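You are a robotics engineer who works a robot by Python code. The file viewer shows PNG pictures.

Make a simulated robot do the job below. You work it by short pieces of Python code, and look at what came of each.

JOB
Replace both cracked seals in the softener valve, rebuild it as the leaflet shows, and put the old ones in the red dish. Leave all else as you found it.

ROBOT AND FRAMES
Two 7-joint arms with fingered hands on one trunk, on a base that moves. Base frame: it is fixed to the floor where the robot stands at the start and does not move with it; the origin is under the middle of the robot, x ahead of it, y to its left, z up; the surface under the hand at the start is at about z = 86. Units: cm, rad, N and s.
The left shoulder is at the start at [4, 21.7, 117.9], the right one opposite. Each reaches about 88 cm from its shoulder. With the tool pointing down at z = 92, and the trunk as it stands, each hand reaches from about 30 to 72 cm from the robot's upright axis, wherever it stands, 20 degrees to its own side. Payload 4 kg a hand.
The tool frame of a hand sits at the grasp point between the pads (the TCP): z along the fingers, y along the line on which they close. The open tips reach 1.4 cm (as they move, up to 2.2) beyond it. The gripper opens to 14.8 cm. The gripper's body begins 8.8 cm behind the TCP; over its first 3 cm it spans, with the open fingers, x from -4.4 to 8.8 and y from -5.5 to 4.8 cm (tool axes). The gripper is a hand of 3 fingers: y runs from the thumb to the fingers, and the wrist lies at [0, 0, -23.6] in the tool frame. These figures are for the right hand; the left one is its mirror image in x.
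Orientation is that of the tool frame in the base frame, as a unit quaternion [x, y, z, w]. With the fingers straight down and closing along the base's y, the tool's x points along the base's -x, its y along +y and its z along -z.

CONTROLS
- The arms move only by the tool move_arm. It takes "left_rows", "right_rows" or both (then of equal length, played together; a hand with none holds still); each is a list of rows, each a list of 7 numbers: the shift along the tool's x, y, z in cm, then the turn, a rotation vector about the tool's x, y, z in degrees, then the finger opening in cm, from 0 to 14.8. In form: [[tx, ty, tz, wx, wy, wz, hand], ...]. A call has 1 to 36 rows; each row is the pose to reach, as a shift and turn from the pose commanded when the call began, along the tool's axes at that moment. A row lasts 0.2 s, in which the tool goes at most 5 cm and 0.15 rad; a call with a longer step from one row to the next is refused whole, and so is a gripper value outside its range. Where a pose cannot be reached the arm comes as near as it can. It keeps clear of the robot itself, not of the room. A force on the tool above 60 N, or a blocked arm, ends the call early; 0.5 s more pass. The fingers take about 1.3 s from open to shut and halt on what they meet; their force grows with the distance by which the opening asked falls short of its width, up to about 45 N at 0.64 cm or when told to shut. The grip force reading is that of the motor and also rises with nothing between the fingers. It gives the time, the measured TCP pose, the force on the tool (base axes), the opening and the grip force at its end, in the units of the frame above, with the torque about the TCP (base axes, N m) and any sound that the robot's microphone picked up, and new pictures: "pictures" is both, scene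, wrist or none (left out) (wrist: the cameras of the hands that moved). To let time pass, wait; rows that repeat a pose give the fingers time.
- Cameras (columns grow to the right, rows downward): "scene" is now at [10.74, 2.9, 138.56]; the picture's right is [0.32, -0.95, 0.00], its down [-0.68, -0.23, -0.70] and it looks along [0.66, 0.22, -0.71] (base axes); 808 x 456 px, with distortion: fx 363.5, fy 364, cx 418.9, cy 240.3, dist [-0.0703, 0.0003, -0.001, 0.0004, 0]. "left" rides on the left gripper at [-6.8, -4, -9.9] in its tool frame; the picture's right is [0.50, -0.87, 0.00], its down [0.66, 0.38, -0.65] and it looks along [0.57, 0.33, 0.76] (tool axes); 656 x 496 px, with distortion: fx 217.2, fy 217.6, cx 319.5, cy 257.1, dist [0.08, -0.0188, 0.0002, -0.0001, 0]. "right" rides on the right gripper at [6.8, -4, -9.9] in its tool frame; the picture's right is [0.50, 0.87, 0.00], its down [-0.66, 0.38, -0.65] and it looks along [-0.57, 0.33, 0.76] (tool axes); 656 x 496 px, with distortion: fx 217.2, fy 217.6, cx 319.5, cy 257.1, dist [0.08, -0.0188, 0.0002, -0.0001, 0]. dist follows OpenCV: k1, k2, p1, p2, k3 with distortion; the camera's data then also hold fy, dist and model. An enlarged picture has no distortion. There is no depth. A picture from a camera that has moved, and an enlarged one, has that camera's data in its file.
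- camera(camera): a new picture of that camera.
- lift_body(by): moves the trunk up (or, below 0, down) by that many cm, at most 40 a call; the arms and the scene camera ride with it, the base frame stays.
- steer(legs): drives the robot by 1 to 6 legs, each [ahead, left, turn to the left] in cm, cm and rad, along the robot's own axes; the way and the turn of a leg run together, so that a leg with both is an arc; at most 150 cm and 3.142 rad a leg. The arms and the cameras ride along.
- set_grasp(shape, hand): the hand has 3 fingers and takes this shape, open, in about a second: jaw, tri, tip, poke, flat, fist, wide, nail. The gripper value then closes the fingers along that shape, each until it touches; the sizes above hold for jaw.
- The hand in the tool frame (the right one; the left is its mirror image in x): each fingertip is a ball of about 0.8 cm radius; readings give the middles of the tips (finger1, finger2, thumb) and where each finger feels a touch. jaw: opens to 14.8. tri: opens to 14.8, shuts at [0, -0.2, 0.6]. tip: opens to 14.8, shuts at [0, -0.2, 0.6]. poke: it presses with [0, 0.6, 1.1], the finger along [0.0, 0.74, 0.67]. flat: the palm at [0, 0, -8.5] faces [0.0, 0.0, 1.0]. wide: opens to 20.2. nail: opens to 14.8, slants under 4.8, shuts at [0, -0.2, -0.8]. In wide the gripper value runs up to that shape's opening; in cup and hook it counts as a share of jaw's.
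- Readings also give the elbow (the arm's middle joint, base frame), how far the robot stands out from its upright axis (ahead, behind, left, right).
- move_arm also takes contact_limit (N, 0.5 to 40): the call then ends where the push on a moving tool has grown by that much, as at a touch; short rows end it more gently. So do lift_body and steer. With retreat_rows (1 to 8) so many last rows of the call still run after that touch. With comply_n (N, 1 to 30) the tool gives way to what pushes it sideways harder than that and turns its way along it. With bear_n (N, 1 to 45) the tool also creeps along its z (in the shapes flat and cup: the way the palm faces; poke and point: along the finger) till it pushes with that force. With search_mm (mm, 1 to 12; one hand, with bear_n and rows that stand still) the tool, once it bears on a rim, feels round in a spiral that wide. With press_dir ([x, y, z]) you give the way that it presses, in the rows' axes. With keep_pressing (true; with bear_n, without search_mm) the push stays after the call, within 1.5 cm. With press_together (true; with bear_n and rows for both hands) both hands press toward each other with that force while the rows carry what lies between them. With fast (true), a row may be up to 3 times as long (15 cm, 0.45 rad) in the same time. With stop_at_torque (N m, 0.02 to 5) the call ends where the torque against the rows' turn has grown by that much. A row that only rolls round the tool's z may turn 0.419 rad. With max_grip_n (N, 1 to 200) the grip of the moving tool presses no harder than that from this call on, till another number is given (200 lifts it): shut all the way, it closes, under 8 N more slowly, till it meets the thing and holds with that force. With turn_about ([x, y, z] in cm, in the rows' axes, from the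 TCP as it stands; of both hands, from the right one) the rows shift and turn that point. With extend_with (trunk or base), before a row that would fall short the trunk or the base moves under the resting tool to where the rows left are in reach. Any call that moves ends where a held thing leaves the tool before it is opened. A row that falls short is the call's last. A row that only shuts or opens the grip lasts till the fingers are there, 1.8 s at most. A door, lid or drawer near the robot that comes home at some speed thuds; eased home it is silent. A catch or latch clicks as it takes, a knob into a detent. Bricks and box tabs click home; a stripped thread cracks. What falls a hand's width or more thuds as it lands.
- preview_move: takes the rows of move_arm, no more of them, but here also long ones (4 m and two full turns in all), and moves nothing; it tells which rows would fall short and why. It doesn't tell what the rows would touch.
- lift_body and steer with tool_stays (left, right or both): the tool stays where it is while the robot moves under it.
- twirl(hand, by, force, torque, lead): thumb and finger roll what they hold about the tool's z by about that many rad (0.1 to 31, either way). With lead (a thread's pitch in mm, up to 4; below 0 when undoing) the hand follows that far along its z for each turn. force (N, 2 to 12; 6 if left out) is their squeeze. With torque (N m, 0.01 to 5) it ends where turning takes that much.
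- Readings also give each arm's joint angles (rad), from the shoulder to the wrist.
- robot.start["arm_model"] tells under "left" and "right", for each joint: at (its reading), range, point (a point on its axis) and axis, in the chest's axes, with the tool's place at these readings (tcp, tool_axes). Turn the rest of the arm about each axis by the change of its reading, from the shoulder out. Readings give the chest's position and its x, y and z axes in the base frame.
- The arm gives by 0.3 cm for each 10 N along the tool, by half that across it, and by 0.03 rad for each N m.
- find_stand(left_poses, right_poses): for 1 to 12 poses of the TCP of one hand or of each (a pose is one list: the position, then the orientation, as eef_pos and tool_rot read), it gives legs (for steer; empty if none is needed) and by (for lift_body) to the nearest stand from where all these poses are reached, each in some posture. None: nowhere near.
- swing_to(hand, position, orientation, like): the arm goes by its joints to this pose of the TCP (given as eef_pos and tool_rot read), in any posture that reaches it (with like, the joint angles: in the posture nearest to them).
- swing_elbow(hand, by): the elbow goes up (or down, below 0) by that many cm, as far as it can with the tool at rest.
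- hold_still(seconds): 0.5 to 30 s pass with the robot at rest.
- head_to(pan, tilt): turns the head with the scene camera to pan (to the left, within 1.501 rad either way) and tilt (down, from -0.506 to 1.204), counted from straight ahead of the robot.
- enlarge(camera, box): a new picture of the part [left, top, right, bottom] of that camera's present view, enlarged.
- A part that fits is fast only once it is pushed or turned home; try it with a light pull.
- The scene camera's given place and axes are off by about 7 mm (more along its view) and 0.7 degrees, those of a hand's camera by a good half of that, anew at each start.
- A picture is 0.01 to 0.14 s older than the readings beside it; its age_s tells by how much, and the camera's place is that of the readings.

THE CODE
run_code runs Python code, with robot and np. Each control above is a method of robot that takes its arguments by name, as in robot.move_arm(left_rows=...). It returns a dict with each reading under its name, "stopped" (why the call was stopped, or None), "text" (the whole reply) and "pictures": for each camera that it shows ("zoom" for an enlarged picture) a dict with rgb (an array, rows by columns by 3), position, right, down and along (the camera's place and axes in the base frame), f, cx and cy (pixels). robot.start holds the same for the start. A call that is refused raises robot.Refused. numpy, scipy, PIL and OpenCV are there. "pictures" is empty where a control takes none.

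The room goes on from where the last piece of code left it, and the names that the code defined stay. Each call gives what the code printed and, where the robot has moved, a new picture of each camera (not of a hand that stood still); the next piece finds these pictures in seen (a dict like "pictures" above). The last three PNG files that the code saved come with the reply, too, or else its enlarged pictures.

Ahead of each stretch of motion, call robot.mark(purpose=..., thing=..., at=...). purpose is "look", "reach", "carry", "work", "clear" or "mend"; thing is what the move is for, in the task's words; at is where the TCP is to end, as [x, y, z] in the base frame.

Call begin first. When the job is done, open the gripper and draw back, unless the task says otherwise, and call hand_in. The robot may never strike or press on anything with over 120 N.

Request:
begin()

```text
The code runs in /workdir/runs/start0.
time_s: 0.0
left_eef_pos: [37.29, 33.69, 120.74]
left_tool_rot: [0.0, 1.0, 0.0, -0.001]
left_ft_force: [-0.2, 0.5, -0.6]
left_moment: [0.05, 0.01, -0.01]
left_grip_width: 14.77
left_grip_force: 0.0
left_shape: jaw
left_fingertips: [[-7.1, 4.1, 0.63], [7.16, 4.18, 0.59], [0.05, -8.27, 0.65]]
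left_joint angles: [-0.166, 2.409, 0.419, 1.857, -1.293, 1.778, -1.621]
left_elbow: [11.46, 45.14, 145.13]
right_eef_pos: [38.3, -2.64, 120.38]
right_tool_rot: [0.001, 1.0, 0.0, -0.002]
right_ft_force: [-0.4, 0.2, -0.2]
right_moment: [-0.02, -0.01, 0.04]
right_grip_width: 14.79
right_grip_force: 0.1
right_shape: jaw
right_fingertips: [[7.08, 4.12, 0.68], [-7.1, 4.08, 0.67], [-0.01, -8.15, 0.57]]
right_joint angles: [2.051, 0.286, -1.318, 1.731, -1.902, 2.34, 2.286]
right_elbow: [35.54, -29.15, 135.37]
trunk travel left (down, up): [-35.0, 15.6]
robot x, y, heading: [-0.17, 0.15, -0.001]
stands out: [46.7, 27.6, 53.4, 35.3]
chest position: [0.5, 0.05, 117.88]
chest axes: [[1.0, 0.0, -0.0037], [0.0, 1.0, -0.0012], [0.0037, 0.0012, 1.0]]
head pan, tilt: [0.321, 0.791]
at 0 s; pictures: scene, right, left
```

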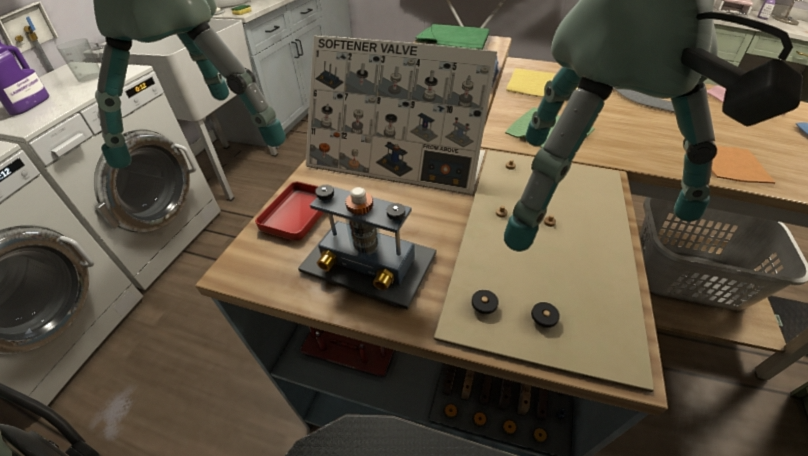

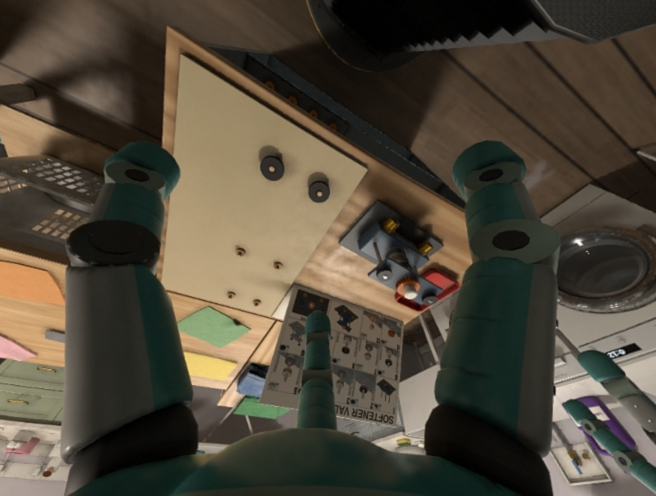

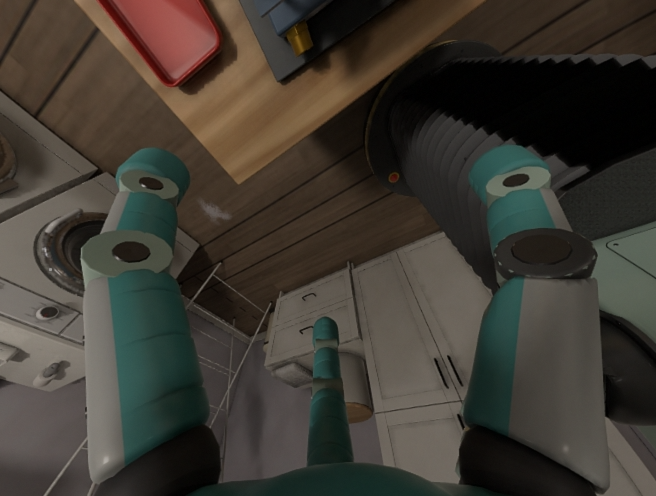

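```python
r=robot.enlarge(camera="scene", box=[300,25,510,200])
print(r['text'])
print(robot.start.keys())
print(robot.start['arm_model'])
r=robot.enlarge(camera="scene", box=[280,170,450,320])
r=robot.enlarge(camera="scene", box=[430,140,670,400])
```

```text
2.50 times; it has an f, cx and cy of its own
dict_keys(['stopped', 'text', 'time_s', 'left_eef_pos', 'left_tool_rot', 'left_ft_force', 'left_moment', 'left_grip_width', 'left_grip_force', 'left_shape', 'left_fingertips', 'left_joint angles', 'left_elbow', 'right_eef_pos', 'right_tool_rot', 'right_ft_force', 'right_moment', 'right_grip_width', 'right_grip_force', 'right_shape', 'right_fingertips', 'right_joint angles', 'right_elbow', 'trunk travel left (down, up)', 'robot x, y, heading', 'stands out', 'chest position', 'chest axes', 'head pan, tilt', 'pictures', 'arm_model'])
{'left': {'at': [-0.16563, 2.40768, 0.41888, 1.8572, -1.29277, 1.77797, -1.62089], 'range': [[-1.15192, 2.96706], [-0.40143, 2.56563], [-2.56563, 2.56563], [0.03491, 2.51327], [-2.86234, 2.86234], [-2.86234, 2.86234], [-3.00197, 3.00197]], 'point': [[3.57, 14.5, 0.11], [3.57, 21.52, 0.12], [4.88, 28.84, 8.16], [10.79, 45.04, 27.28], [19.7, 42.45, 28.69], [36.19, 33.41, 26.97], [36.22, 33.42, 21.47]], 'axis': [[0.0, -1.0, -0.0012], [0.9869, 0.0002, -0.1612], [-0.1197, -0.6689, -0.7336], [0.3027, 0.6792, -0.6686], [-0.8732, 0.4789, 0.0911], [-0.0466, 0.8641, 0.5011], [-0.0063, -0.0014, 1.0]], 'slides': [False, False, False, False, False, False, False], 'tcp': [36.34, 33.44, 3.4], 'tool_axes': [[-1.0, -0.0001, -0.0063], [-0.0001, 1.0, 0.0014], [0.0063, 0.0014, -1.0]]}, 'right': {'at': [2.05076, 0.28623, -1.31703, 1.73084, -1.90206, 2.34084, 2.28638], 'range': [[-1.15192, 2.96706], [-0.40143, 2.56563], [-2.56563, 2.56563], [0.03491, 2.51327], [-2.86234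, 2.86234], [-2.86234, 2.86234], [-3.00197, 3.00197]], 'point': [[3.57, -14.78, 0.08], [3.57, -21.8, 0.07], [12.88, -24.89, 4.95], [34.97, -29.33, 17.4], [37.44, -21.18, 21.33], [37.22, -3.02, 26.53], [37.24, -3.01, 21.03]], 'axis': [[0.0, -1.0, -0.0012], [0.4649, 0.0011, -0.8854], [0.8494, -0.2828, 0.4457], [-0.5128, -0.2418, 0.8238], [-0.0118, 0.9614, 0.2748], [-0.5644, 0.6564, -0.5006], [0.0044, 0.0032, -1.0]], 'slides': [False, False, False, False, False, False, False], 'tcp': [37.32, -2.95, 2.96], 'tool_axes': [[-1.0, 0.0023, -0.0044], [0.0022, 1.0, 0.0032], [0.0044, 0.0032, -1.0]]}}
at 0 s; pictures: 002_zoom.png, 003_zoom.png, 004_zoom.png
```

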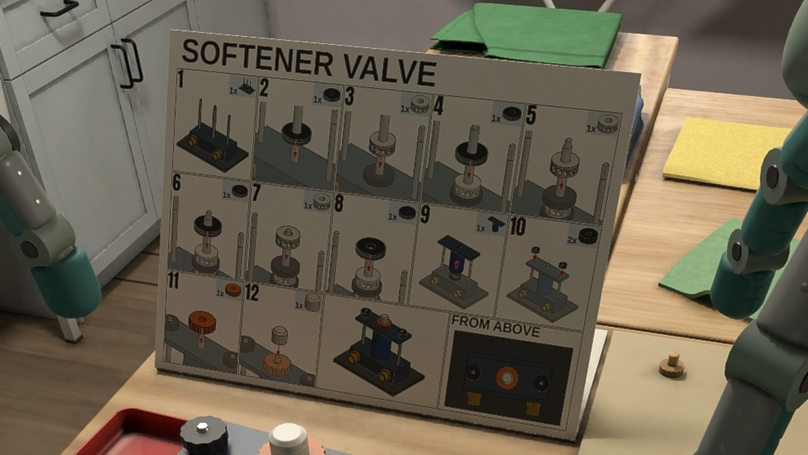

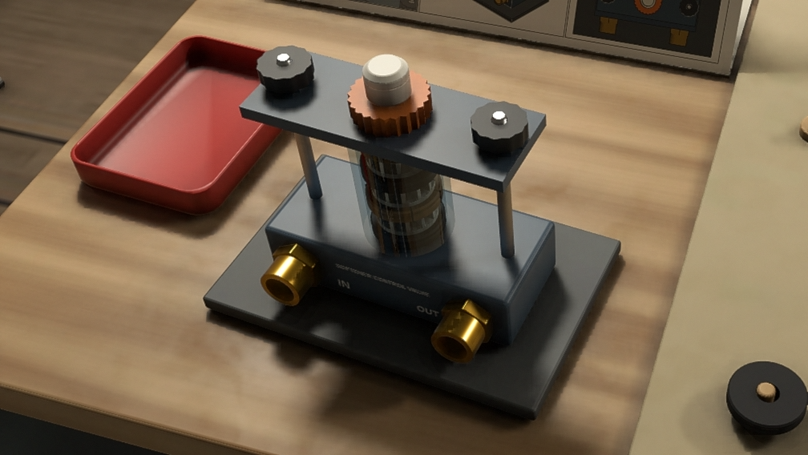

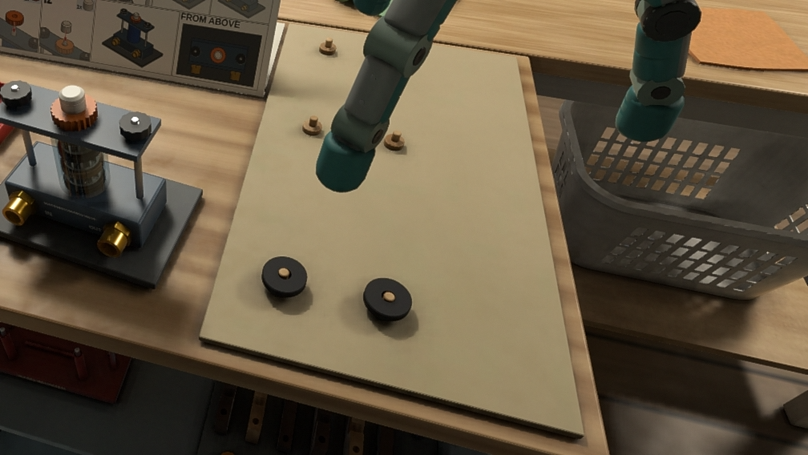

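```python
r=robot.enlarge(camera="scene", box=[310,48,410,104])
r=robot.enlarge(camera="scene", box=[400,52,500,112])
r=robot.enlarge(camera="scene", box=[305,85,405,141])
```

```text
at 0 s; pictures: 005_zoom.png, 006_zoom.png, 007_zoom.png
```

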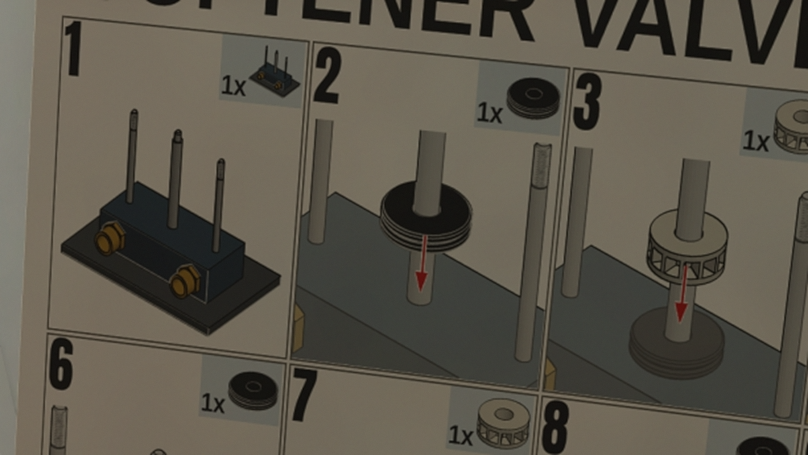

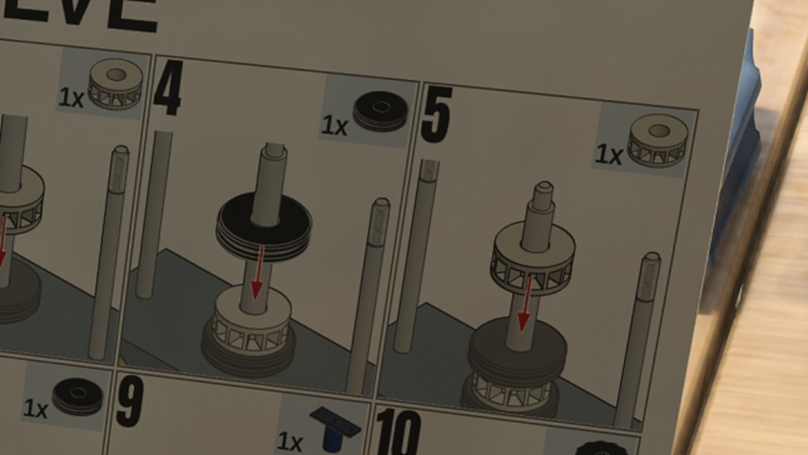

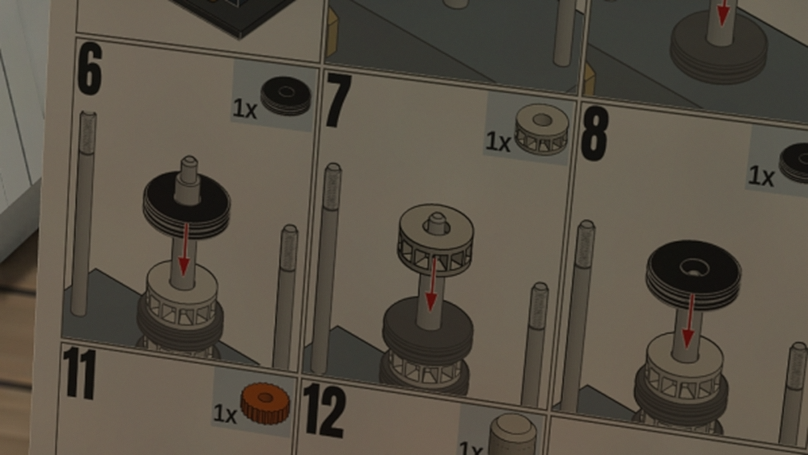

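```python
r=robot.enlarge(camera="scene", box=[390,98,490,154])
r=robot.enlarge(camera="scene", box=[302,122,402,180])
r=robot.enlarge(camera="scene", box=[375,136,485,196])
```

```text
at 0 s; pictures: 008_zoom.png, 009_zoom.png, 010_zoom.png
```

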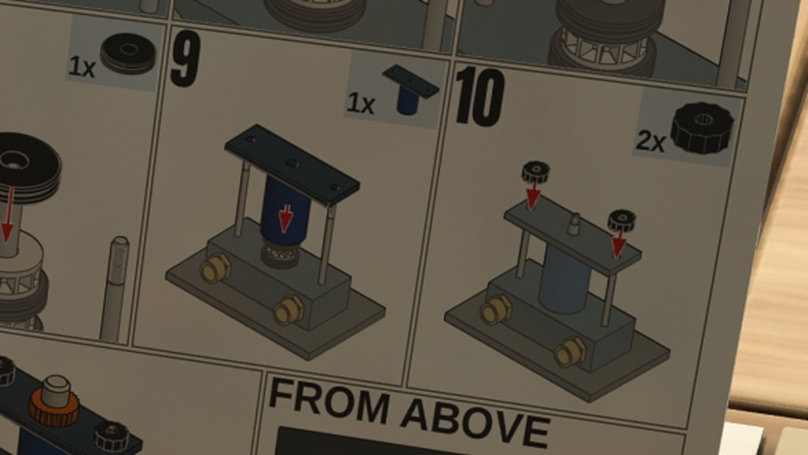

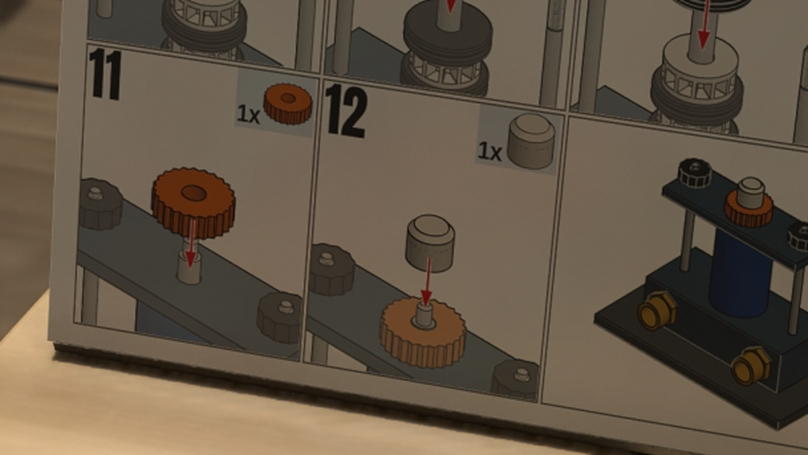

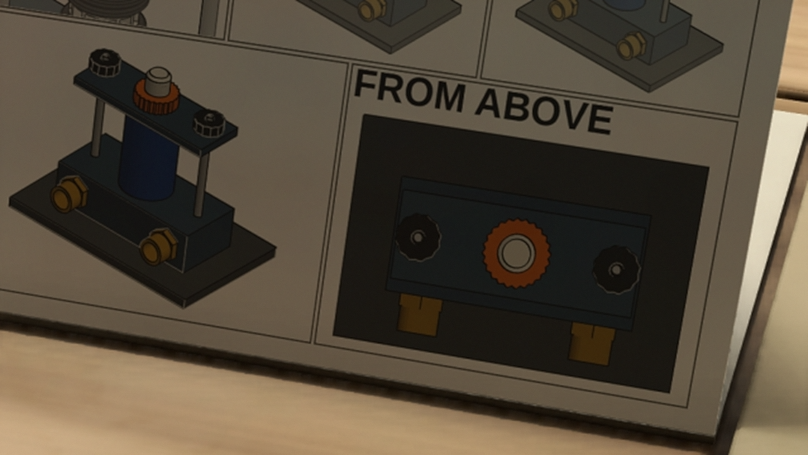

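```python
r=robot.enlarge(camera="scene", box=[310,180,420,265])
r=robot.enlarge(camera="scene", box=[460,280,570,340])
r=robot.enlarge(camera="right", box=[330,190,470,320])
```

```text
at 0 s; pictures: 011_zoom.png, 012_zoom.png, 013_zoom.png
```

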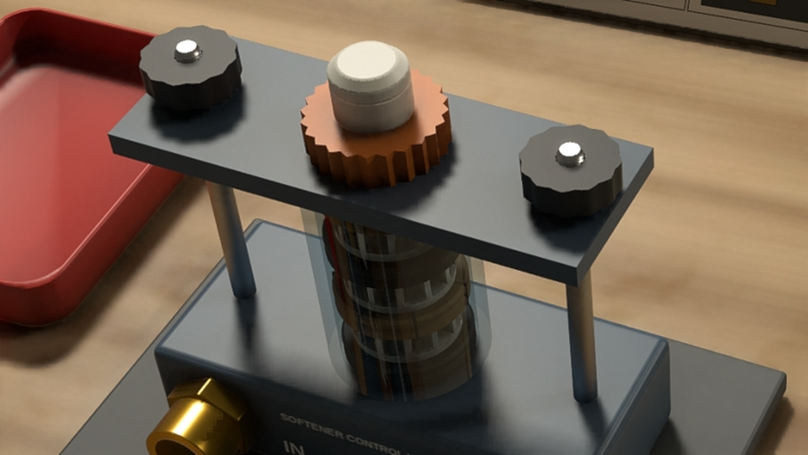

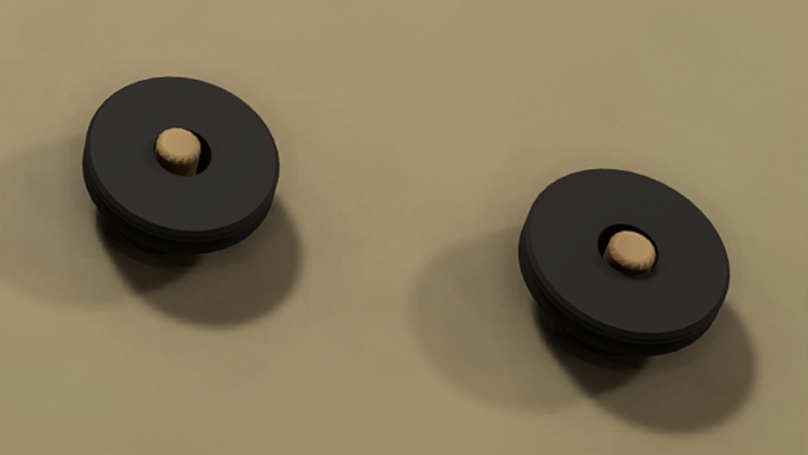

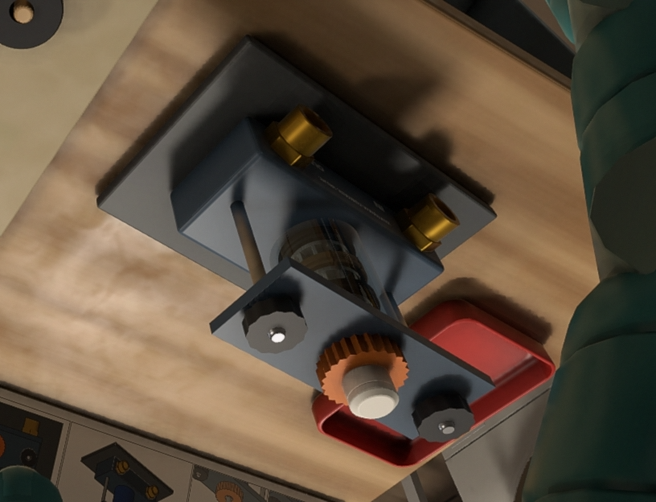

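```python
import numpy as np, cv2, json
from PIL import Image
from scipy.spatial.transform import Rotation as Rot
for k,v in robot.start['pictures'].items():
    print(k,{a:(b if a!='rgb' else b.shape) for a,b in v.items()})
def ray(p,u,v):
    f=p['f']; fy=p.get('fy',f)
    if p.get('dist') is not None and np.any(p.get('dist')):
        K=np.array([[f,0,p['cx']],[0,fy,p['cy']],[0,0,1.]])
        x,y=cv2.undistortPointsIter(np.array([[[u,v]]],float),K,np.array(p['dist'],float),None,None,(cv2.TERM_CRITERIA_COUNT|cv2.TERM_CRITERIA_EPS,100,1e-9))[0,0]
    else:
        x,y=(u-p['cx'])/f,(v-p['cy'])/fy
    d=x*np.array(p['right'])+y*np.array(p['down'])+np.array(p['along'])
    return np.array(p['position'],float), d/np.linalg.norm(d)
def onz(p,u,v,z):
    o,d=ray(p,u,v); return o+d*(z-o[2])/d[2]
def proj(p,X):
    X=np.atleast_2d(np.array(X,float))-np.array(p['position'])
    M=np.array([p['right'],p['down'],p['along']]).T
    c=np.linalg.solve(M,X.T).T
    f=p['f']; fy=p.get('fy',f)
    K=np.array([[f,0,p['cx']],[0,fy,p['cy']],[0,0,1.]])
    dist=np.array(p['dist'],float) if p.get('dist') is not None else np.zeros(5)
    uv,_=cv2.projectPoints(c.reshape(-1,1,3),np.zeros(3),np.zeros(3),K,dist)
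    return uv.reshape(-1,2).squeeze()
def tri(*obs):
    A=np.zeros((3,3));b=np.zeros(3);R=[]
    for p,u,v in obs:
        o,d=ray(p,u,v);M=np.eye(3)-np.outer(d,d);A+=M;b+=M@o;R.append((o,M))
    X=np.linalg.solve(A,b)
    return X,[round(float(np.linalg.norm(M@(X-o))),2) for o,M in R]
def zoom(cam,box):
    return robot.enlarge(camera=cam,box=[int(round(b)) for b in box])['pictures']['zoom']
np.set_printoptions(precision=2,suppress=True)
Zs1=zoom('scene',[480,145,600,235])
Zr1=zoom('right',[205,230,305,320])
Zs2=zoom('scene',[340,205,400,260])
print({a:(b if a!='rgb' else b.shape) for a,b in Zs1.items()})
```

```text
scene {'position': array([ 10.74,   2.9 , 138.56]), 'right': array([ 0.3157, -0.9489,  0.    ]), 'down': array([-0.6775, -0.2254, -0.7002]), 'along': array([ 0.6643,  0.2211, -0.714 ]), 'f': 363.5, 'cx': 418.9, 'cy': 240.3, 'fy': 364.0, 'dist': array([-0.0703,  0.0003, -0.001 ,  0.0004,  0.    ]), 'model': 'radial', 'age_s': 0.092, 'rgb': (456, 808, 3)}
right {'position': array([ 31.4 ,  -6.72, 130.39]), 'right': array([-0.4969,  0.8678,  0.0021]), 'down': array([0.6587, 0.3756, 0.6519]), 'along': array([ 0.565 ,  0.3253, -0.7582]), 'f': 217.2, 'cx': 319.5, 'cy': 257.1, 'fy': 217.6, 'dist': array([ 0.08  , -0.0188,  0.0002, -0.0001,  0.    ]), 'model': 'radial', 'age_s': 0.098, 'rgb': (496, 656, 3)}
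left {'position': array([ 43.97,  29.74, 130.6 ]), 'right': array([-0.4996, -0.8663,  0.002 ]), 'down': array([-0.655 ,  0.3793,  0.6536]), 'along': array([-0.567 ,  0.3251, -0.7569]), 'f': 217.2, 'cx': 319.5, 'cy': 257.1, 'fy': 217.6, 'dist': array([ 0.08  , -0.0188,  0.0002, -0.0001,  0.    ]), 'model': 'radial', 'age_s': 0.102, 'rgb': (496, 656, 3)}
{'position': array([ 10.74,   2.9 , 138.56]), 'right': array([ 0.32, -0.95,  0.  ]), 'down': array([-0.68, -0.23, -0.7 ]), 'along': array([ 0.66,  0.22, -0.71]), 'f': 1800.4, 'cx': -206.4, 'cy': 481.5, 'age_s': 0.092, 'rgb': (455, 808, 3)}
at 0 s; pictures: 014_zoom.png, 015_zoom.png, 016_zoom.png
```

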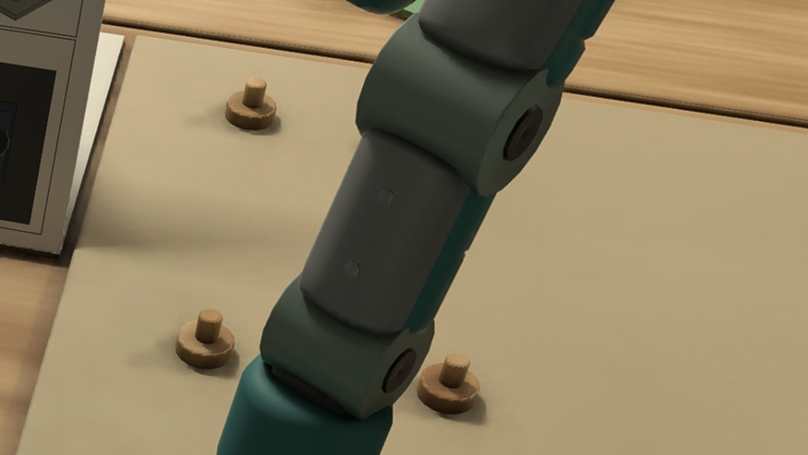

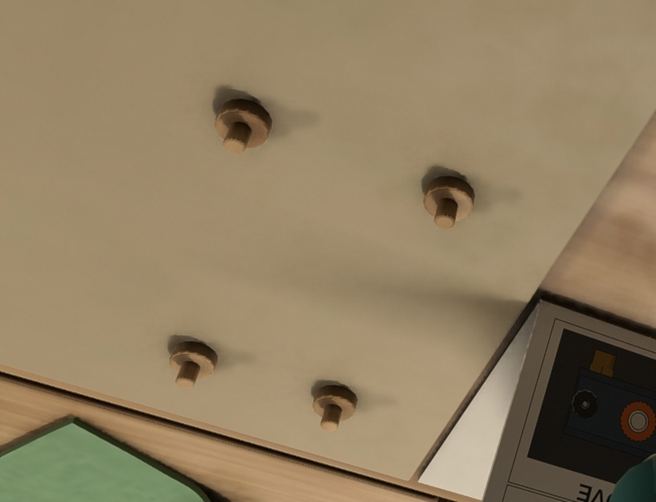

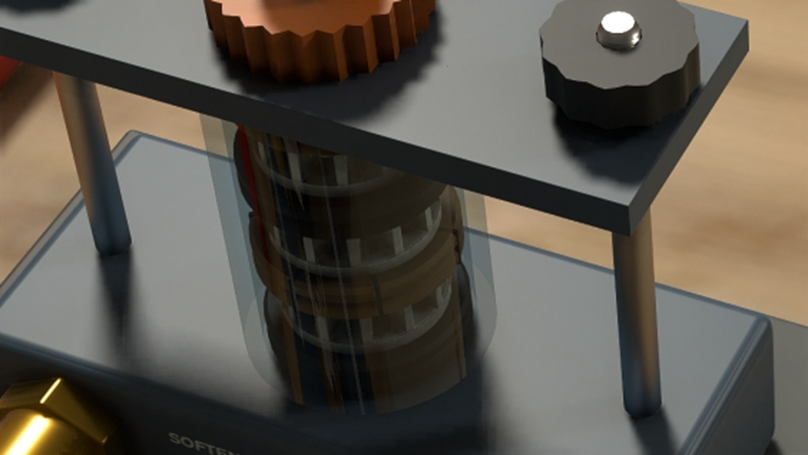

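```python
ZsV=zoom('scene',[310,180,420,265]); ZrV=zoom('right',[330,190,470,320]); ZsN=zoom('scene',[460,280,570,340])
ZsB=zoom('scene',[280,170,450,320])
S0=robot.start['pictures']['scene'];R0=robot.start['pictures']['right'];L0=robot.start['pictures']['left']
print('stud R',tri((ZsV,570,149),(ZrV,278,338)))
print('stud L',tri((ZsV,186,47),(ZrV,447,429)))
print('cap',tri((ZsV,368,61),(ZrV,374,404)))
print('plate near R',tri((ZsV,578,267),(ZrV,293,259)))
print('plate far R',tri((ZsV,653,149),(ZrV,210,327)))
print('plate near L',tri((ZsV,109,135),(ZrV,496,388)))
print('rod R foot',tri((ZsV,585,397),(ZrV,238,207)))
print('base near R',tri((ZsB,534,410),(ZrV,248,36)))
print('base far R',tri((ZsB,621,241),(ZrV,98,205)))
print('base near L',tri((ZsB,204,298),(ZrV,496,214)))
print('peg1',tri((Zs1,209,316),(Zr1,445,220)))
print('peg2',tri((Zs1,456,361),(Zr1,234,145)))
print('peg3',tri((Zs1,255,84),(Zr1,329,424)))
ZrN=zoom('right',[245,140,345,215])
```

```text
stud R (array([52.51, 20.73, 99.82]), [0.15, 0.15])
stud L (array([53.7, 34.7, 99.5]), [0.14, 0.14])
cap (array([ 53.12,  27.66, 101.  ]), [0.2, 0.2])
plate near R (array([48.89, 19.09, 98.37]), [0.33, 0.33])
plate far R (array([55.3 , 18.97, 97.77]), [0.37, 0.37])
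plate near L (array([50.6 , 36.15, 97.94]), [0.04, 0.04])
rod R foot (array([52.29, 20.62, 88.83]), [0.12, 0.12])
base near R (array([44.35, 15.99, 84.93]), [0.38, 0.38])
base far R (array([58.97, 15.08, 84.87]), [0.31, 0.31])
base near L (array([46.23, 39.47, 84.34]), [0.18, 0.18])
peg1 (array([74.79,  4.48, 86.07]), [0.43, 0.43])
peg2 (array([74.59, -6.18, 86.59]), [0.44, 0.44])
peg3 (array([95.89,  5.31, 84.79]), [0.51, 0.51])
at 0 s; pictures: 019_zoom.png, 020_zoom.png, 021_zoom.png
```

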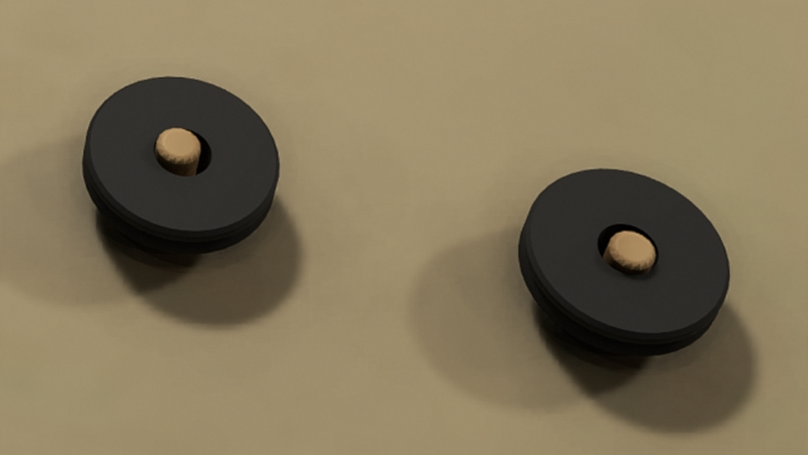

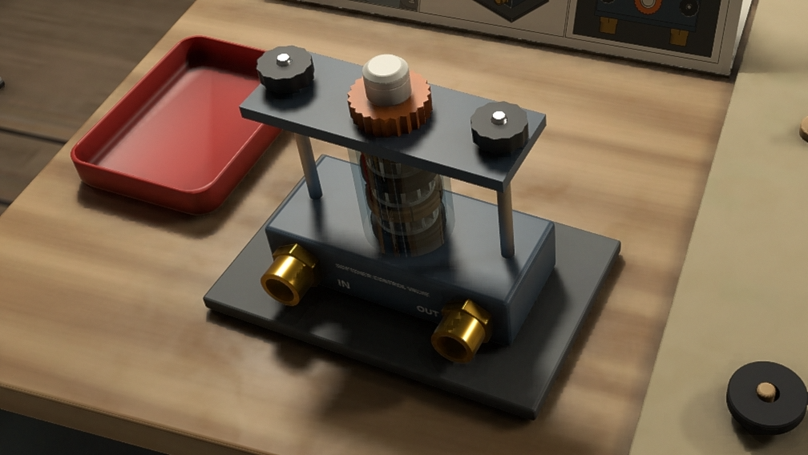

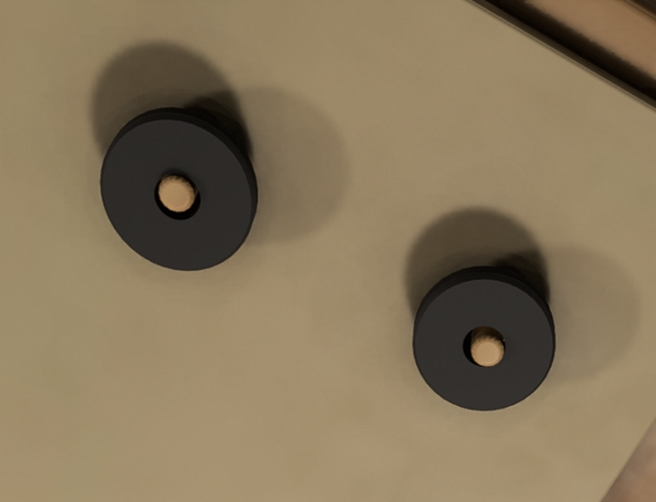

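```python
print('newL',tri((ZsN,177,143),(ZrN,487,351)))
print('newR',tri((ZsN,632,248),(ZrN,176,193)))
for nm,uv in dict(matNL=(435,339),matNR=(652,387),matFL=(487,150),matFR=(626,171),tabNL=(197,287),tabNR=(667,407),leafL=(308,166),leafR=(474,193)).items():
    print(nm,onz(S0,*uv,86))
for uv in [(72,155),(195,196),(192,37),(300,58)]: print('dish',onz(ZsB,*uv,88))
st=dict(robot.start)
print(st['left_eef_pos'],st['left_tool_rot'],st['left_fingertips'])
R_DOWN=Rot.from_quat([0,1,0,0])
def Ryaw(y): return Rot.from_euler('z',y,degrees=True)*R_DOWN
def pose(h='left',s=None):
    s=s or st
    return np.array(s[h+'_eef_pos'],float),Rot.from_quat(s[h+'_tool_rot'])
def yaw_of(h='left',s=None):
    return (pose(h,s)[1]*R_DOWN.inv()).as_rotvec(degrees=True)
def torows(P,Y,G,h='left'):
    p0,R0_=pose(h)
    return [[*map(float,R0_.inv().apply(np.array(p)-p0)),*map(float,(R0_.inv()*(Ryaw(y) if np.isscalar(y) else y)).as_rotvec(degrees=True)),float(np.clip(g,0,14.8))] for p,y,g in zip(P,Y,G)]
for tgt in [(52,27,103),(52,27,92),(52,27,115),(55,46,90),(43,4,89),(43,-5,89),(52,5,88),(60,5,88),(52,-3,88),(60,-3,88),(52,-11,88),(44,-14,88),(65,28,97),(65,28,112),(50,-13,97),(71,4,89)]:
    for y in (25,85):
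        r=robot.preview_move(left_rows=torows([tgt],[y],[8]))
        print(tgt,y,r['text'][:230].replace('\n',' | '))
```

```text
newL (array([48.83,  3.48, 86.79]), [0.27, 0.27])
newR (array([48.81, -7.02, 87.44]), [0.27, 0.27])
matNL [39.4   9.72 86.  ]
matNR [ 41.45 -23.68  86.  ]
matFL [97.76 12.5  86.  ]
matFR [100.04 -23.47  86.  ]
tabNL [35.21 54.26 86.  ]
tabNR [ 38.86 -25.64  86.  ]
leafL [75.92 54.54 86.  ]
leafR [78.29 11.87 86.  ]
dish [52.31 52.63 88.  ]
dish [51.48 42.45 88.  ]
dish [66.67 52.17 88.  ]
dish [66.94 42.98 88.  ]
[37.29, 33.69, 120.74] [0.0, 1.0, 0.0, -0.001] [[-7.1, 4.1, 0.63], [7.16, 4.18, 0.59], [0.05, -8.27, 0.65]]
(52, 27, 103) 25 every row is in reach | left fingertips at the last pose, as now bent (base frame): [[56.5, 33.6, 102.7], [43.7, 27.6, 102.6], [55.3, 19.5, 102.7]]
(52, 27, 103) 85 every row is in reach | left fingertips at the last pose, as now bent (base frame): [[48.4, 34.3, 102.7], [47.1, 20.2, 102.6], [60.0, 26.2, 102.7]]
(52, 27, 92) 25 every row is in reach | left fingertips at the last pose, as now bent (base frame): [[56.6, 33.6, 91.7], [43.7, 27.6, 91.6], [55.3, 19.5, 91.7]]
(52, 27, 92) 85 every row is in reach | left fingertips at the last pose, as now bent (base frame): [[48.4, 34.4, 91.7], [47.2, 20.2, 91.6], [60.0, 26.2, 91.7]]
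(52, 27, 115) 25 every row is in reach | left fingertips at the last pose, as now bent (base frame): [[56.5, 33.6, 114.7], [43.6, 27.6, 114.6], [55.3, 19.5, 114.7]]
(52, 27, 115) 85 every row is in reach | left fingertips at the last pose, as now bent (base frame): [[48.3, 34.3, 114.7], [47.1, 20.2, 114.6], [60.0, 26.2, 114.7]]
(55, 46, 90) 25 every row is in reach | left fingertips at the last pose, as now bent (base frame): [[59.6, 52.6, 89.7], [46.7, 46.6, 89.7], [58.3, 38.5, 89.7]]
(55, 46, 90) 85 every row is in reach | left fingertips at the last pose, as now bent (base frame): [[51.4, 53.4, 89.7], [50.2, 39.2, 89.7], [63.0, 45.2, 89.7]]
(43, 4, 89) 25 left hand would fall short: row 1 (row 1: joint 1, 2 at its end (1 is at the shoulder); short by 14.0 cm and 0.14 rad; another posture of the arm reaches the last pose; with extend_with the robot looks for a place from which the r
(43, 4, 89) 85 left hand would fall short: row 1 (row 1: joint 1, 2 at its end (1 is at the shoulder); short by 13.9 cm and 0.471 rad; another posture of the arm reaches the last pose; with extend_with the robot looks for a place from which the 
(43, -5, 89) 25 left hand would fall short: row 1 (row 1: joint 1, 2 at its end (1 is at the shoulder); short by 22.7 cm and 0.192 rad; another posture of the arm reaches the last pose; with extend_with the robot looks for a place from which the 
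(43, -5, 89) 85 left hand would fall short: row 1 (row 1: joint 1, 2 at its end (1 is at the shoulder); short by 22.7 cm and 0.663 rad; another posture of the arm reaches the last pose; with extend_with the robot looks for a place from which the 
(52, 5, 88) 25 left hand would fall short: row 1 (row 1: joint 1, 2 at its end (1 is at the shoulder); short by 16.7 cm and 0.175 rad; another posture of the arm reaches the last pose; with extend_with the robot looks for a place from which the 
(52, 5, 88) 85 left hand would fall short: row 1 (row 1: joint 1, 2 at its end (1 is at the shoulder); short by 16.7 cm and 0.541 rad; another posture of the arm reaches the last pose; with extend_with the robot looks for a place from which the 
(60, 5, 88) 25 left hand would fall short: row 1 (row 1: joint 1, 2 at its end (1 is at the shoulder); short by 21.0 cm and 0.192 rad; another posture of the arm reaches the last pose; with extend_with the robot looks for a place from which the 
(60, 5, 88) 85 left hand would fall short: row 1 (row 1: joint 1, 2 at its end (1 is at the shoulder); short by 21.0 cm and 0.628 rad; another posture of the arm reaches the last pose; with extend_with the robot looks for a place from which the 
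(52, -3, 88) 25 left hand would fall short: row 1 (row 1: joint 1, 2 at its end (1 is at the shoulder); short by 24.1 cm and 0.192 rad; another posture of the arm reaches the last pose; with extend_with the robot looks for a place from which the 
(52, -3, 88) 85 left hand would fall short: row 1 (row 1: joint 1, 2 at its end (1 is at the shoulder); short by 24.0 cm and 0.698 rad; another posture of the arm reaches the last pose; with extend_with the robot looks for a place from which the 
(60, -3, 88) 25 left hand would fall short: row 1 (row 1: joint 1, 2 at its end (1 is at the shoulder); short by 27.8 cm and 0.209 rad; another posture of the arm reaches the last pose; with extend_with the robot looks for a place from which the 
(60, -3, 88) 85 left hand would fall short: row 1 (row 1: joint 1, 2 at its end (1 is at the shoulder); short by 27.8 cm and 0.768 rad; another posture of the arm reaches the last pose; with extend_with the robot looks for a place from which the 
(52, -11, 88) 25 left hand would fall short: row 1 (row 1: joint 1, 2 at its end (1 is at the shoulder); short by 31.5 cm and 0.244 rad; another posture of the arm reaches the last pose; with extend_with the robot looks for a place from which the 
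(52, -11, 88) 85 left hand would fall short: row 1 (row 1: joint 1, 2 at its end (1 is at the shoulder); short by 31.5 cm and 0.82 rad; another posture of the arm reaches the last pose; with extend_with the robot looks for a place from which the r
(44, -14, 88) 25 left hand would fall short: row 1 (row 1: joint 1, 2 at its end (1 is at the shoulder); short by 32.2 cm and 0.244 rad; another posture of the arm reaches the last pose; with extend_with the robot looks for a place from which the 
(44, -14, 88) 85 left hand would fall short: row 1 (row 1: joint 1, 2 at its end (1 is at the shoulder); short by 32.2 cm and 0.82 rad; another posture of the arm reaches the last pose; with extend_with the robot looks for a place from which the r
(65, 28, 97) 25 left hand would fall short: row 1 (row 1: joint 1, 2 at its end (1 is at the shoulder); short by 7.0 cm and 0.087 rad; another posture of the arm reaches the last pose; with extend_with the robot looks for a place from which the r
(65, 28, 97) 85 left hand would fall short: row 1 (row 1: joint 1, 2 at its end (1 is at the shoulder); short by 7.0 cm and 0.279 rad; another posture of the arm reaches the last pose; with extend_with the robot looks for a place from which the r
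(65, 28, 112) 25 left hand would fall short: row 1 (row 1: joint 1, 2 at its end (1 is at the shoulder); short by 6.7 cm and 0.087 rad; another posture of the arm reaches the last pose; with extend_with the robot looks for a place from which the r
(65, 28, 112) 85 left hand would fall short: row 1 (row 1: joint 1, 2 at its end (1 is at the shoulder); short by 6.5 cm and 0.332 rad; another posture of the arm reaches the last pose; with extend_with the robot looks for a place from which the r
(50, -13, 97) 25 left hand would fall short: row 1 (row 1: joint 1, 2 at its end (1 is at the shoulder); short by 30.6 cm and 0.244 rad; another posture of the arm reaches the last pose; with extend_with the robot looks for a place from which the 
(50, -13, 97) 85 left hand would fall short: row 1 (row 1: joint 2 at its end (1 is at the shoulder); short by 30.6 cm and 0.838 rad; another posture of the arm reaches the last pose; with extend_with the robot looks for a place from which the row
(71, 4, 89) 25 left hand would fall short: row 1 (row 1: joint 1, 2 at its end (1 is at the shoulder); short by 28.9 cm and 0.227 rad; no clear posture reaches the last pose from here; it does with the base 10.0 cm ahead and 0.0 to the left; it 
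(71, 4, 89) 85 left hand would fall short: row 1 (row 1: joint 1, 2 at its end (1 is at the shoulder); short by 28.9 cm and 0.785 rad; no clear posture reaches the last pose from here; it does with the base 10.0 cm ahead and 0.0 to the left; it
at 0 s; pictures: scene
```

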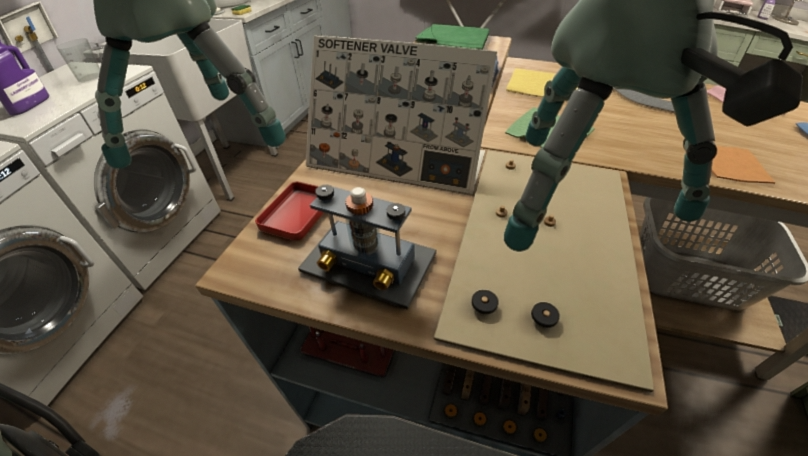

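```python
from scipy.optimize import least_squares
AM=robot.start['arm_model']
def fk(q,h='right',full=False):
    m=AM[h]; Rm=np.eye(3); t=np.zeros(3); pts=[]
    for i in range(7):
        a=np.array(m['axis'][i]);p=np.array(m['point'][i]); pts.append(Rm@p+t)
        Ri=Rot.from_rotvec(a/np.linalg.norm(a)*(q[i]-m['at'][i])).as_matrix()
        t=t+Rm@(p-Ri@p); Rm=Rm@Ri
    P=Rm@np.array(m['tcp'])+t; T=Rm@np.array(m['tool_axes']).T
    return (P,T,pts) if full else (P,T)
def ik(P,yaw,stand,q0,h='right'):
    Rb=Rot.from_euler('z',stand[2],degrees=True)
    Pc=Rb.inv().apply(np.array(P,float)-[stand[0],stand[1],0])-[0.67,0,117.9]; Rc=Rb.inv()*Ryaw(yaw)
    lo,hi=np.array(AM[h]['range']).T
    def f(q):
        p,T=fk(q,h); return np.r_[p-Pc,30*(Rc.inv()*Rot.from_matrix(T)).as_rotvec(),0.03*(q-q0)]
    s=least_squares(f,np.clip(q0,lo+.051,hi-.051),bounds=(lo+.05,hi-.05))
    return s.x,np.linalg.norm(s.fun[:6])
q0=np.array(AM['right']['at'])
T=[(52,27,103),(52,27,92),(52,27,115),(52,34,100),(56,46,89),(47,3.5,89),(47,-7,89),(59,5,88),(59,-4,88),(59,-13,88),(48,-16,97),(72,4.5,89),(72,-6,89)]
for stand in [(1,20,25),(2,22,30)]:
    print(stand)
    for t in T:
        q,e=ik(t,85,stand,q0); print(t,q,round(e,2))
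print(robot.find_stand(right_poses=[[*map(float,t),*map(float,Ryaw(85).as_quat())] for t in T[1:]])['text'])
for uv in [(310,10),(370,68),(330,50),(400,60)]: print('base rim',onz(R0,*uv,20),onz(R0,*uv,10))
for uv in [(365,130),(385,70),(450,42),(385,190)]: print('base rim L',onz(L0,*uv,20),onz(L0,*uv,10))
print('washer',onz(S0,224,216,0),onz(S0,143,293,0),onz(S0,20,400,0))
print('table near edge',onz(L0,238,183,86),onz(L0,485,0,86),onz(R0,167,27,86),onz(R0,460,207,86))
```

```text
(1, 20, 25)
(52, 27, 103) [ 1.81  0.59 -1.64  1.75 -2.    1.94  1.05] 0.0
(52, 27, 92) [ 1.61  0.59 -1.71  1.79 -2.1   1.75  1.18] 0.0
(52, 27, 115) [ 2.04  0.53 -1.64  1.58 -1.92  2.16  0.84] 0.0
(52, 34, 100) [ 1.74  0.4  -1.65  1.58 -2.02  1.89  1.09] 0.0
(56, 46, 89) [ 1.52 -0.   -1.7   0.86 -2.06  1.74  0.86] 0.0
(47, 3.5, 89) [ 1.61  1.28 -1.82  2.27 -2.21  1.68  1.02] 0.0
(47, -7, 89) [ 1.58  1.58 -1.78  2.23 -2.21  1.69  0.67] 0.0
(59, 5, 88) [ 1.58  1.1  -1.8   1.79 -2.1   1.63  0.73] 0.0
(59, -4, 88) [ 1.59  1.3  -1.81  1.77 -2.09  1.62  0.52] 0.0
(59, -13, 88) [ 1.59  1.45 -1.81  1.68 -2.08  1.63  0.27] 0.0
(48, -16, 97) [ 1.57  1.76 -1.48  2.08 -2.21  2.03  0.16] 0.0
(72, 4.5, 89) [ 1.55  0.86 -1.74  1.09 -2.01  1.68  0.24] 0.0
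(72, -6, 89) [ 1.55  1.02 -1.75  1.05 -1.99  1.68  0.04] 0.0
(2, 22, 30)
(52, 27, 103) [ 1.82  0.76 -1.64  1.92 -2.01  1.97  1.12] 0.0
(52, 27, 92) [ 1.61  0.77 -1.72  1.95 -2.12  1.75  1.25] 0.0
(52, 27, 115) [ 2.07  0.7  -1.63  1.75 -1.92  2.2   0.91] 0.0
(52, 34, 100) [ 1.74  0.58 -1.65  1.77 -2.03  1.9   1.18] 0.0
(56, 46, 89) [ 1.53  0.22 -1.7   1.18 -2.08  1.72  1.04] 0.0
(47, 3.5, 89) [ 1.59  1.49 -1.81  2.37 -2.25  1.7   0.99] 0.0
(47, -7, 89) [ 1.51  1.79 -1.74  2.28 -2.21  1.68  0.6 ] 0.0
(59, 5, 88) [ 1.59  1.3  -1.81  1.9  -2.12  1.63  0.73] 0.0
(59, -4, 88) [ 1.59  1.5  -1.8   1.86 -2.12  1.64  0.49] 0.0
(59, -13, 88) [ 1.56  1.64 -1.78  1.74 -2.1   1.63  0.22] 0.0
(48, -16, 97) [ 1.48  1.97 -1.43  2.1  -2.15  1.96  0.1 ] 0.0
(72, 4.5, 89) [ 1.57  1.07 -1.76  1.26 -2.02  1.67  0.3 ] 0.0
(72, -6, 89) [ 1.57  1.22 -1.77  1.19 -2.    1.66  0.07] 0.0
legs: [[7.5, 30.0, 0.0], [0.0, 0.0, 0.524]]
by: 0.0
base rim [ 22.56 -15.1   20.  ] [ 21.76 -15.86  10.  ]
base rim [23.63 10.83 20.  ] [22.93 12.42 10.  ]
base rim [27.01 -4.63 20.  ] [26.62 -4.44 10.  ]
base rim [16.69 19.06 20.  ] [15.36 21.4  10.  ]
base rim L [14.94 23.12 20.  ] [12.31 22.52 10.  ]
base rim L [29.09  9.64 20.  ] [27.75  7.82 10.  ]
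base rim L [ 24.34 -12.01  20.  ] [ 22.56 -15.79  10.  ]
base rim L [-15.82  24.18  20.  ] [-21.23  23.68  10.  ]
washer [122.44 160.21   0.  ] [ 62.96 162.04   0.  ] [  0.56 172.21   0.  ]
table near edge [36.48 53.38 86.  ] [37.81  8.49 86.  ] [ 39.04 -26.08  86.  ] [36.63 31.93 86.  ]
at 0 s; pictures: scene
```

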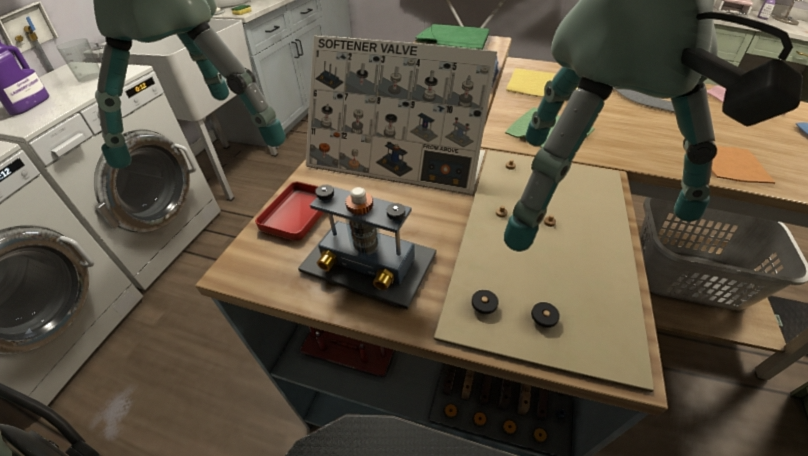

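```python
for uv in [(220,263),(272,303),(265,365),(352,262),(440,232),(190,245)]: print(uv,onz(L0,*uv,0))
for uv in [(232,345),(205,385),(200,345)]: print(uv,onz(L0,*uv,60),onz(L0,*uv,90))
z=zoom('left',[130,200,430,440])
```

```text
(220, 263) [-19.38 157.79   0.  ]
(272, 303) [-81.41 154.48   0.  ]
(265, 365) [-182.03  243.76    0.  ]
(352, 262) [-71.57  65.69   0.  ]
(440, 232) [-76.33   0.19   0.  ]
(190, 245) [  4.32 162.76   0.  ]
(232, 345) [-44.88 145.    60.  ] [-7.12 96.02 90.  ]
(205, 385) [-80.26 207.47  60.  ] [-27.47 131.95  90.  ]
(200, 345) [-34.35 161.28  60.  ] [ -1.07 105.39  90.  ]
at 0 s; pictures: 057_zoom.png
```

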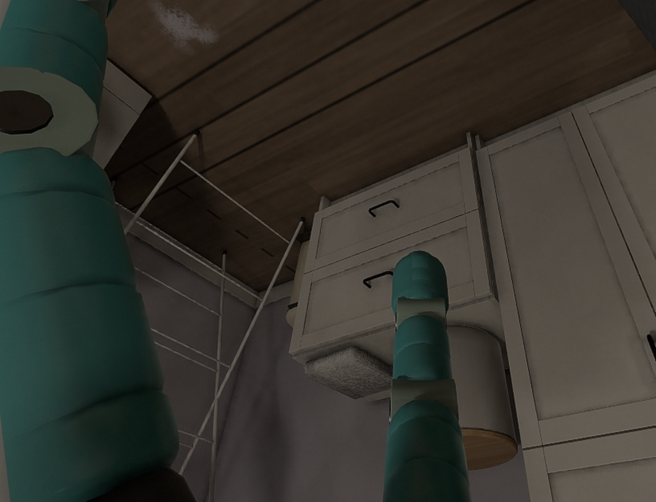

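```python
def upd(r):
    global st
    st={**st,**{k:v for k,v in r.items()}}
    return r
def show(r,h='right'):
    print('stopped:',r['stopped'],'| t',r['time_s'],'| pos',r[h+'_eef_pos'],'| rot',yaw_of(h,r),'| F',r[h+'_ft_force'],'| M',r[h+'_moment'],'| w',r[h+'_grip_width'],'| gf',r[h+'_grip_force'])
robot.mark(purpose="reach",thing="softener valve",at=[36,34,120.4])
r=upd(robot.steer(legs=[[4.8,19.8,0.436]]))
print(r['text'])
```

```text
time_s: 2.5
left_eef_pos: [20.3, 66.22, 120.84]
left_tool_rot: [-0.213, 0.977, 0.0, -0.001]
left_ft_force: [-0.2, -0.2, 0.0]
left_moment: [0.0, 0.0, 0.0]
left_grip_width: 14.77
left_grip_force: 0.1
left_shape: jaw
left_fingertips: [[-7.1, 4.1, 0.63], [7.16, 4.18, 0.59], [0.05, -8.27, 0.65]]
left_joint angles: [-0.166, 2.409, 0.421, 1.859, -1.292, 1.778, -1.62]
left_elbow: [-7.9, 66.13, 145.12]
right_eef_pos: [36.49, 33.66, 120.43]
right_tool_rot: [-0.211, 0.977, 0.001, -0.002]
right_ft_force: [-0.4, -0.4, -0.6]
right_moment: [-0.02, 0.05, 0.02]
right_grip_width: 14.79
right_grip_force: 0.0
right_shape: jaw
right_fingertips: [[7.08, 4.12, 0.68], [-7.1, 4.08, 0.67], [-0.01, -8.15, 0.57]]
right_joint angles: [2.051, 0.288, -1.318, 1.731, -1.902, 2.342, 2.285]
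right_elbow: [44.74, 8.25, 135.12]
trunk travel left (down, up): [-35.0, 15.6]
robot x, y, heading: [0.76, 20.57, 0.426]
stands out: [46.6, 27.6, 53.3, 35.5]
chest position: [0.98, 20.51, 117.84]
chest axes: [[0.9097, 0.4152, -0.0035], [-0.4152, 0.9097, -0.0001], [0.0032, 0.0016, 1.0]]
head pan, tilt: [0.321, 0.791]
at 3 s; pictures: scene, right, left
```

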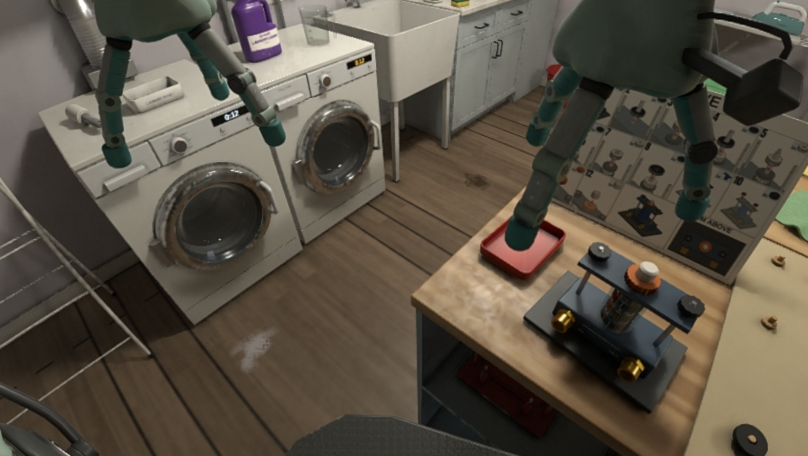

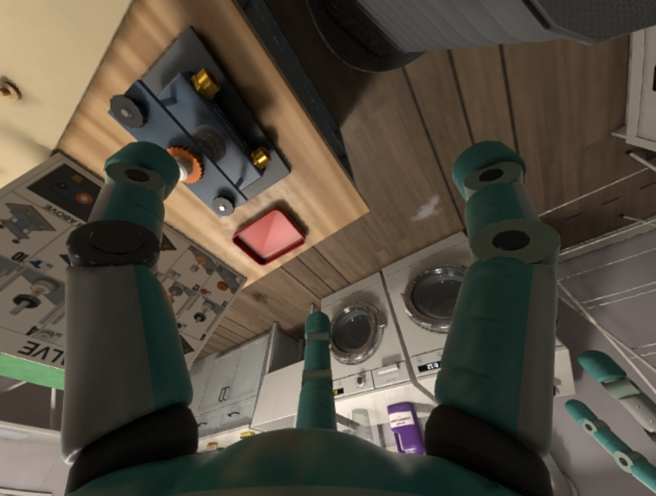

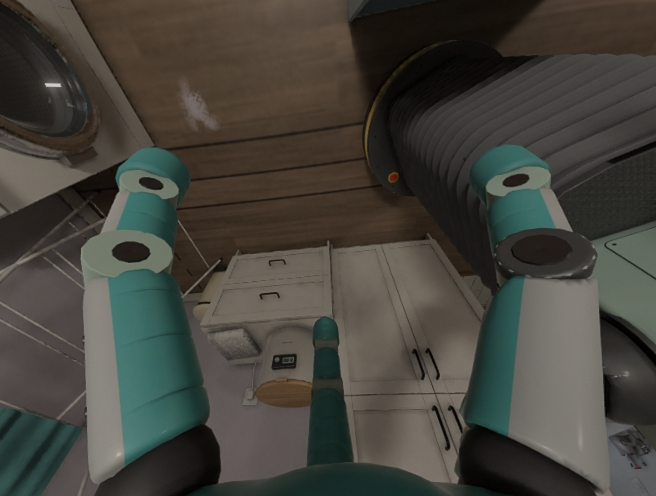

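```python
S1=seen['scene'];R1=seen['right']
ZsV1=zoom('scene',[520,215,720,415])
ZrV1=zoom('right',[90,15,310,225])
robot.mark(purpose="look",thing="softener valve and mat",at=st['right_eef_pos'])
r=upd(robot.head_to(pan=-0.55,tilt=0.85)); show(r)
S2=r['pictures']['scene']
ZsV2=zoom('scene',[220,150,420,310])
```

```text
stopped: None | t 4.1 | pos [36.36, 33.75, 120.42] | rot [ 0.    0.23 24.37] | F [-0.2, 0.3, 0.7] | M [0.02, 0.05, 0.04] | w 14.79 | gf 0.0
at 4 s; pictures: scene, 060_zoom.png, 061_zoom.png, 063_zoom.png
```

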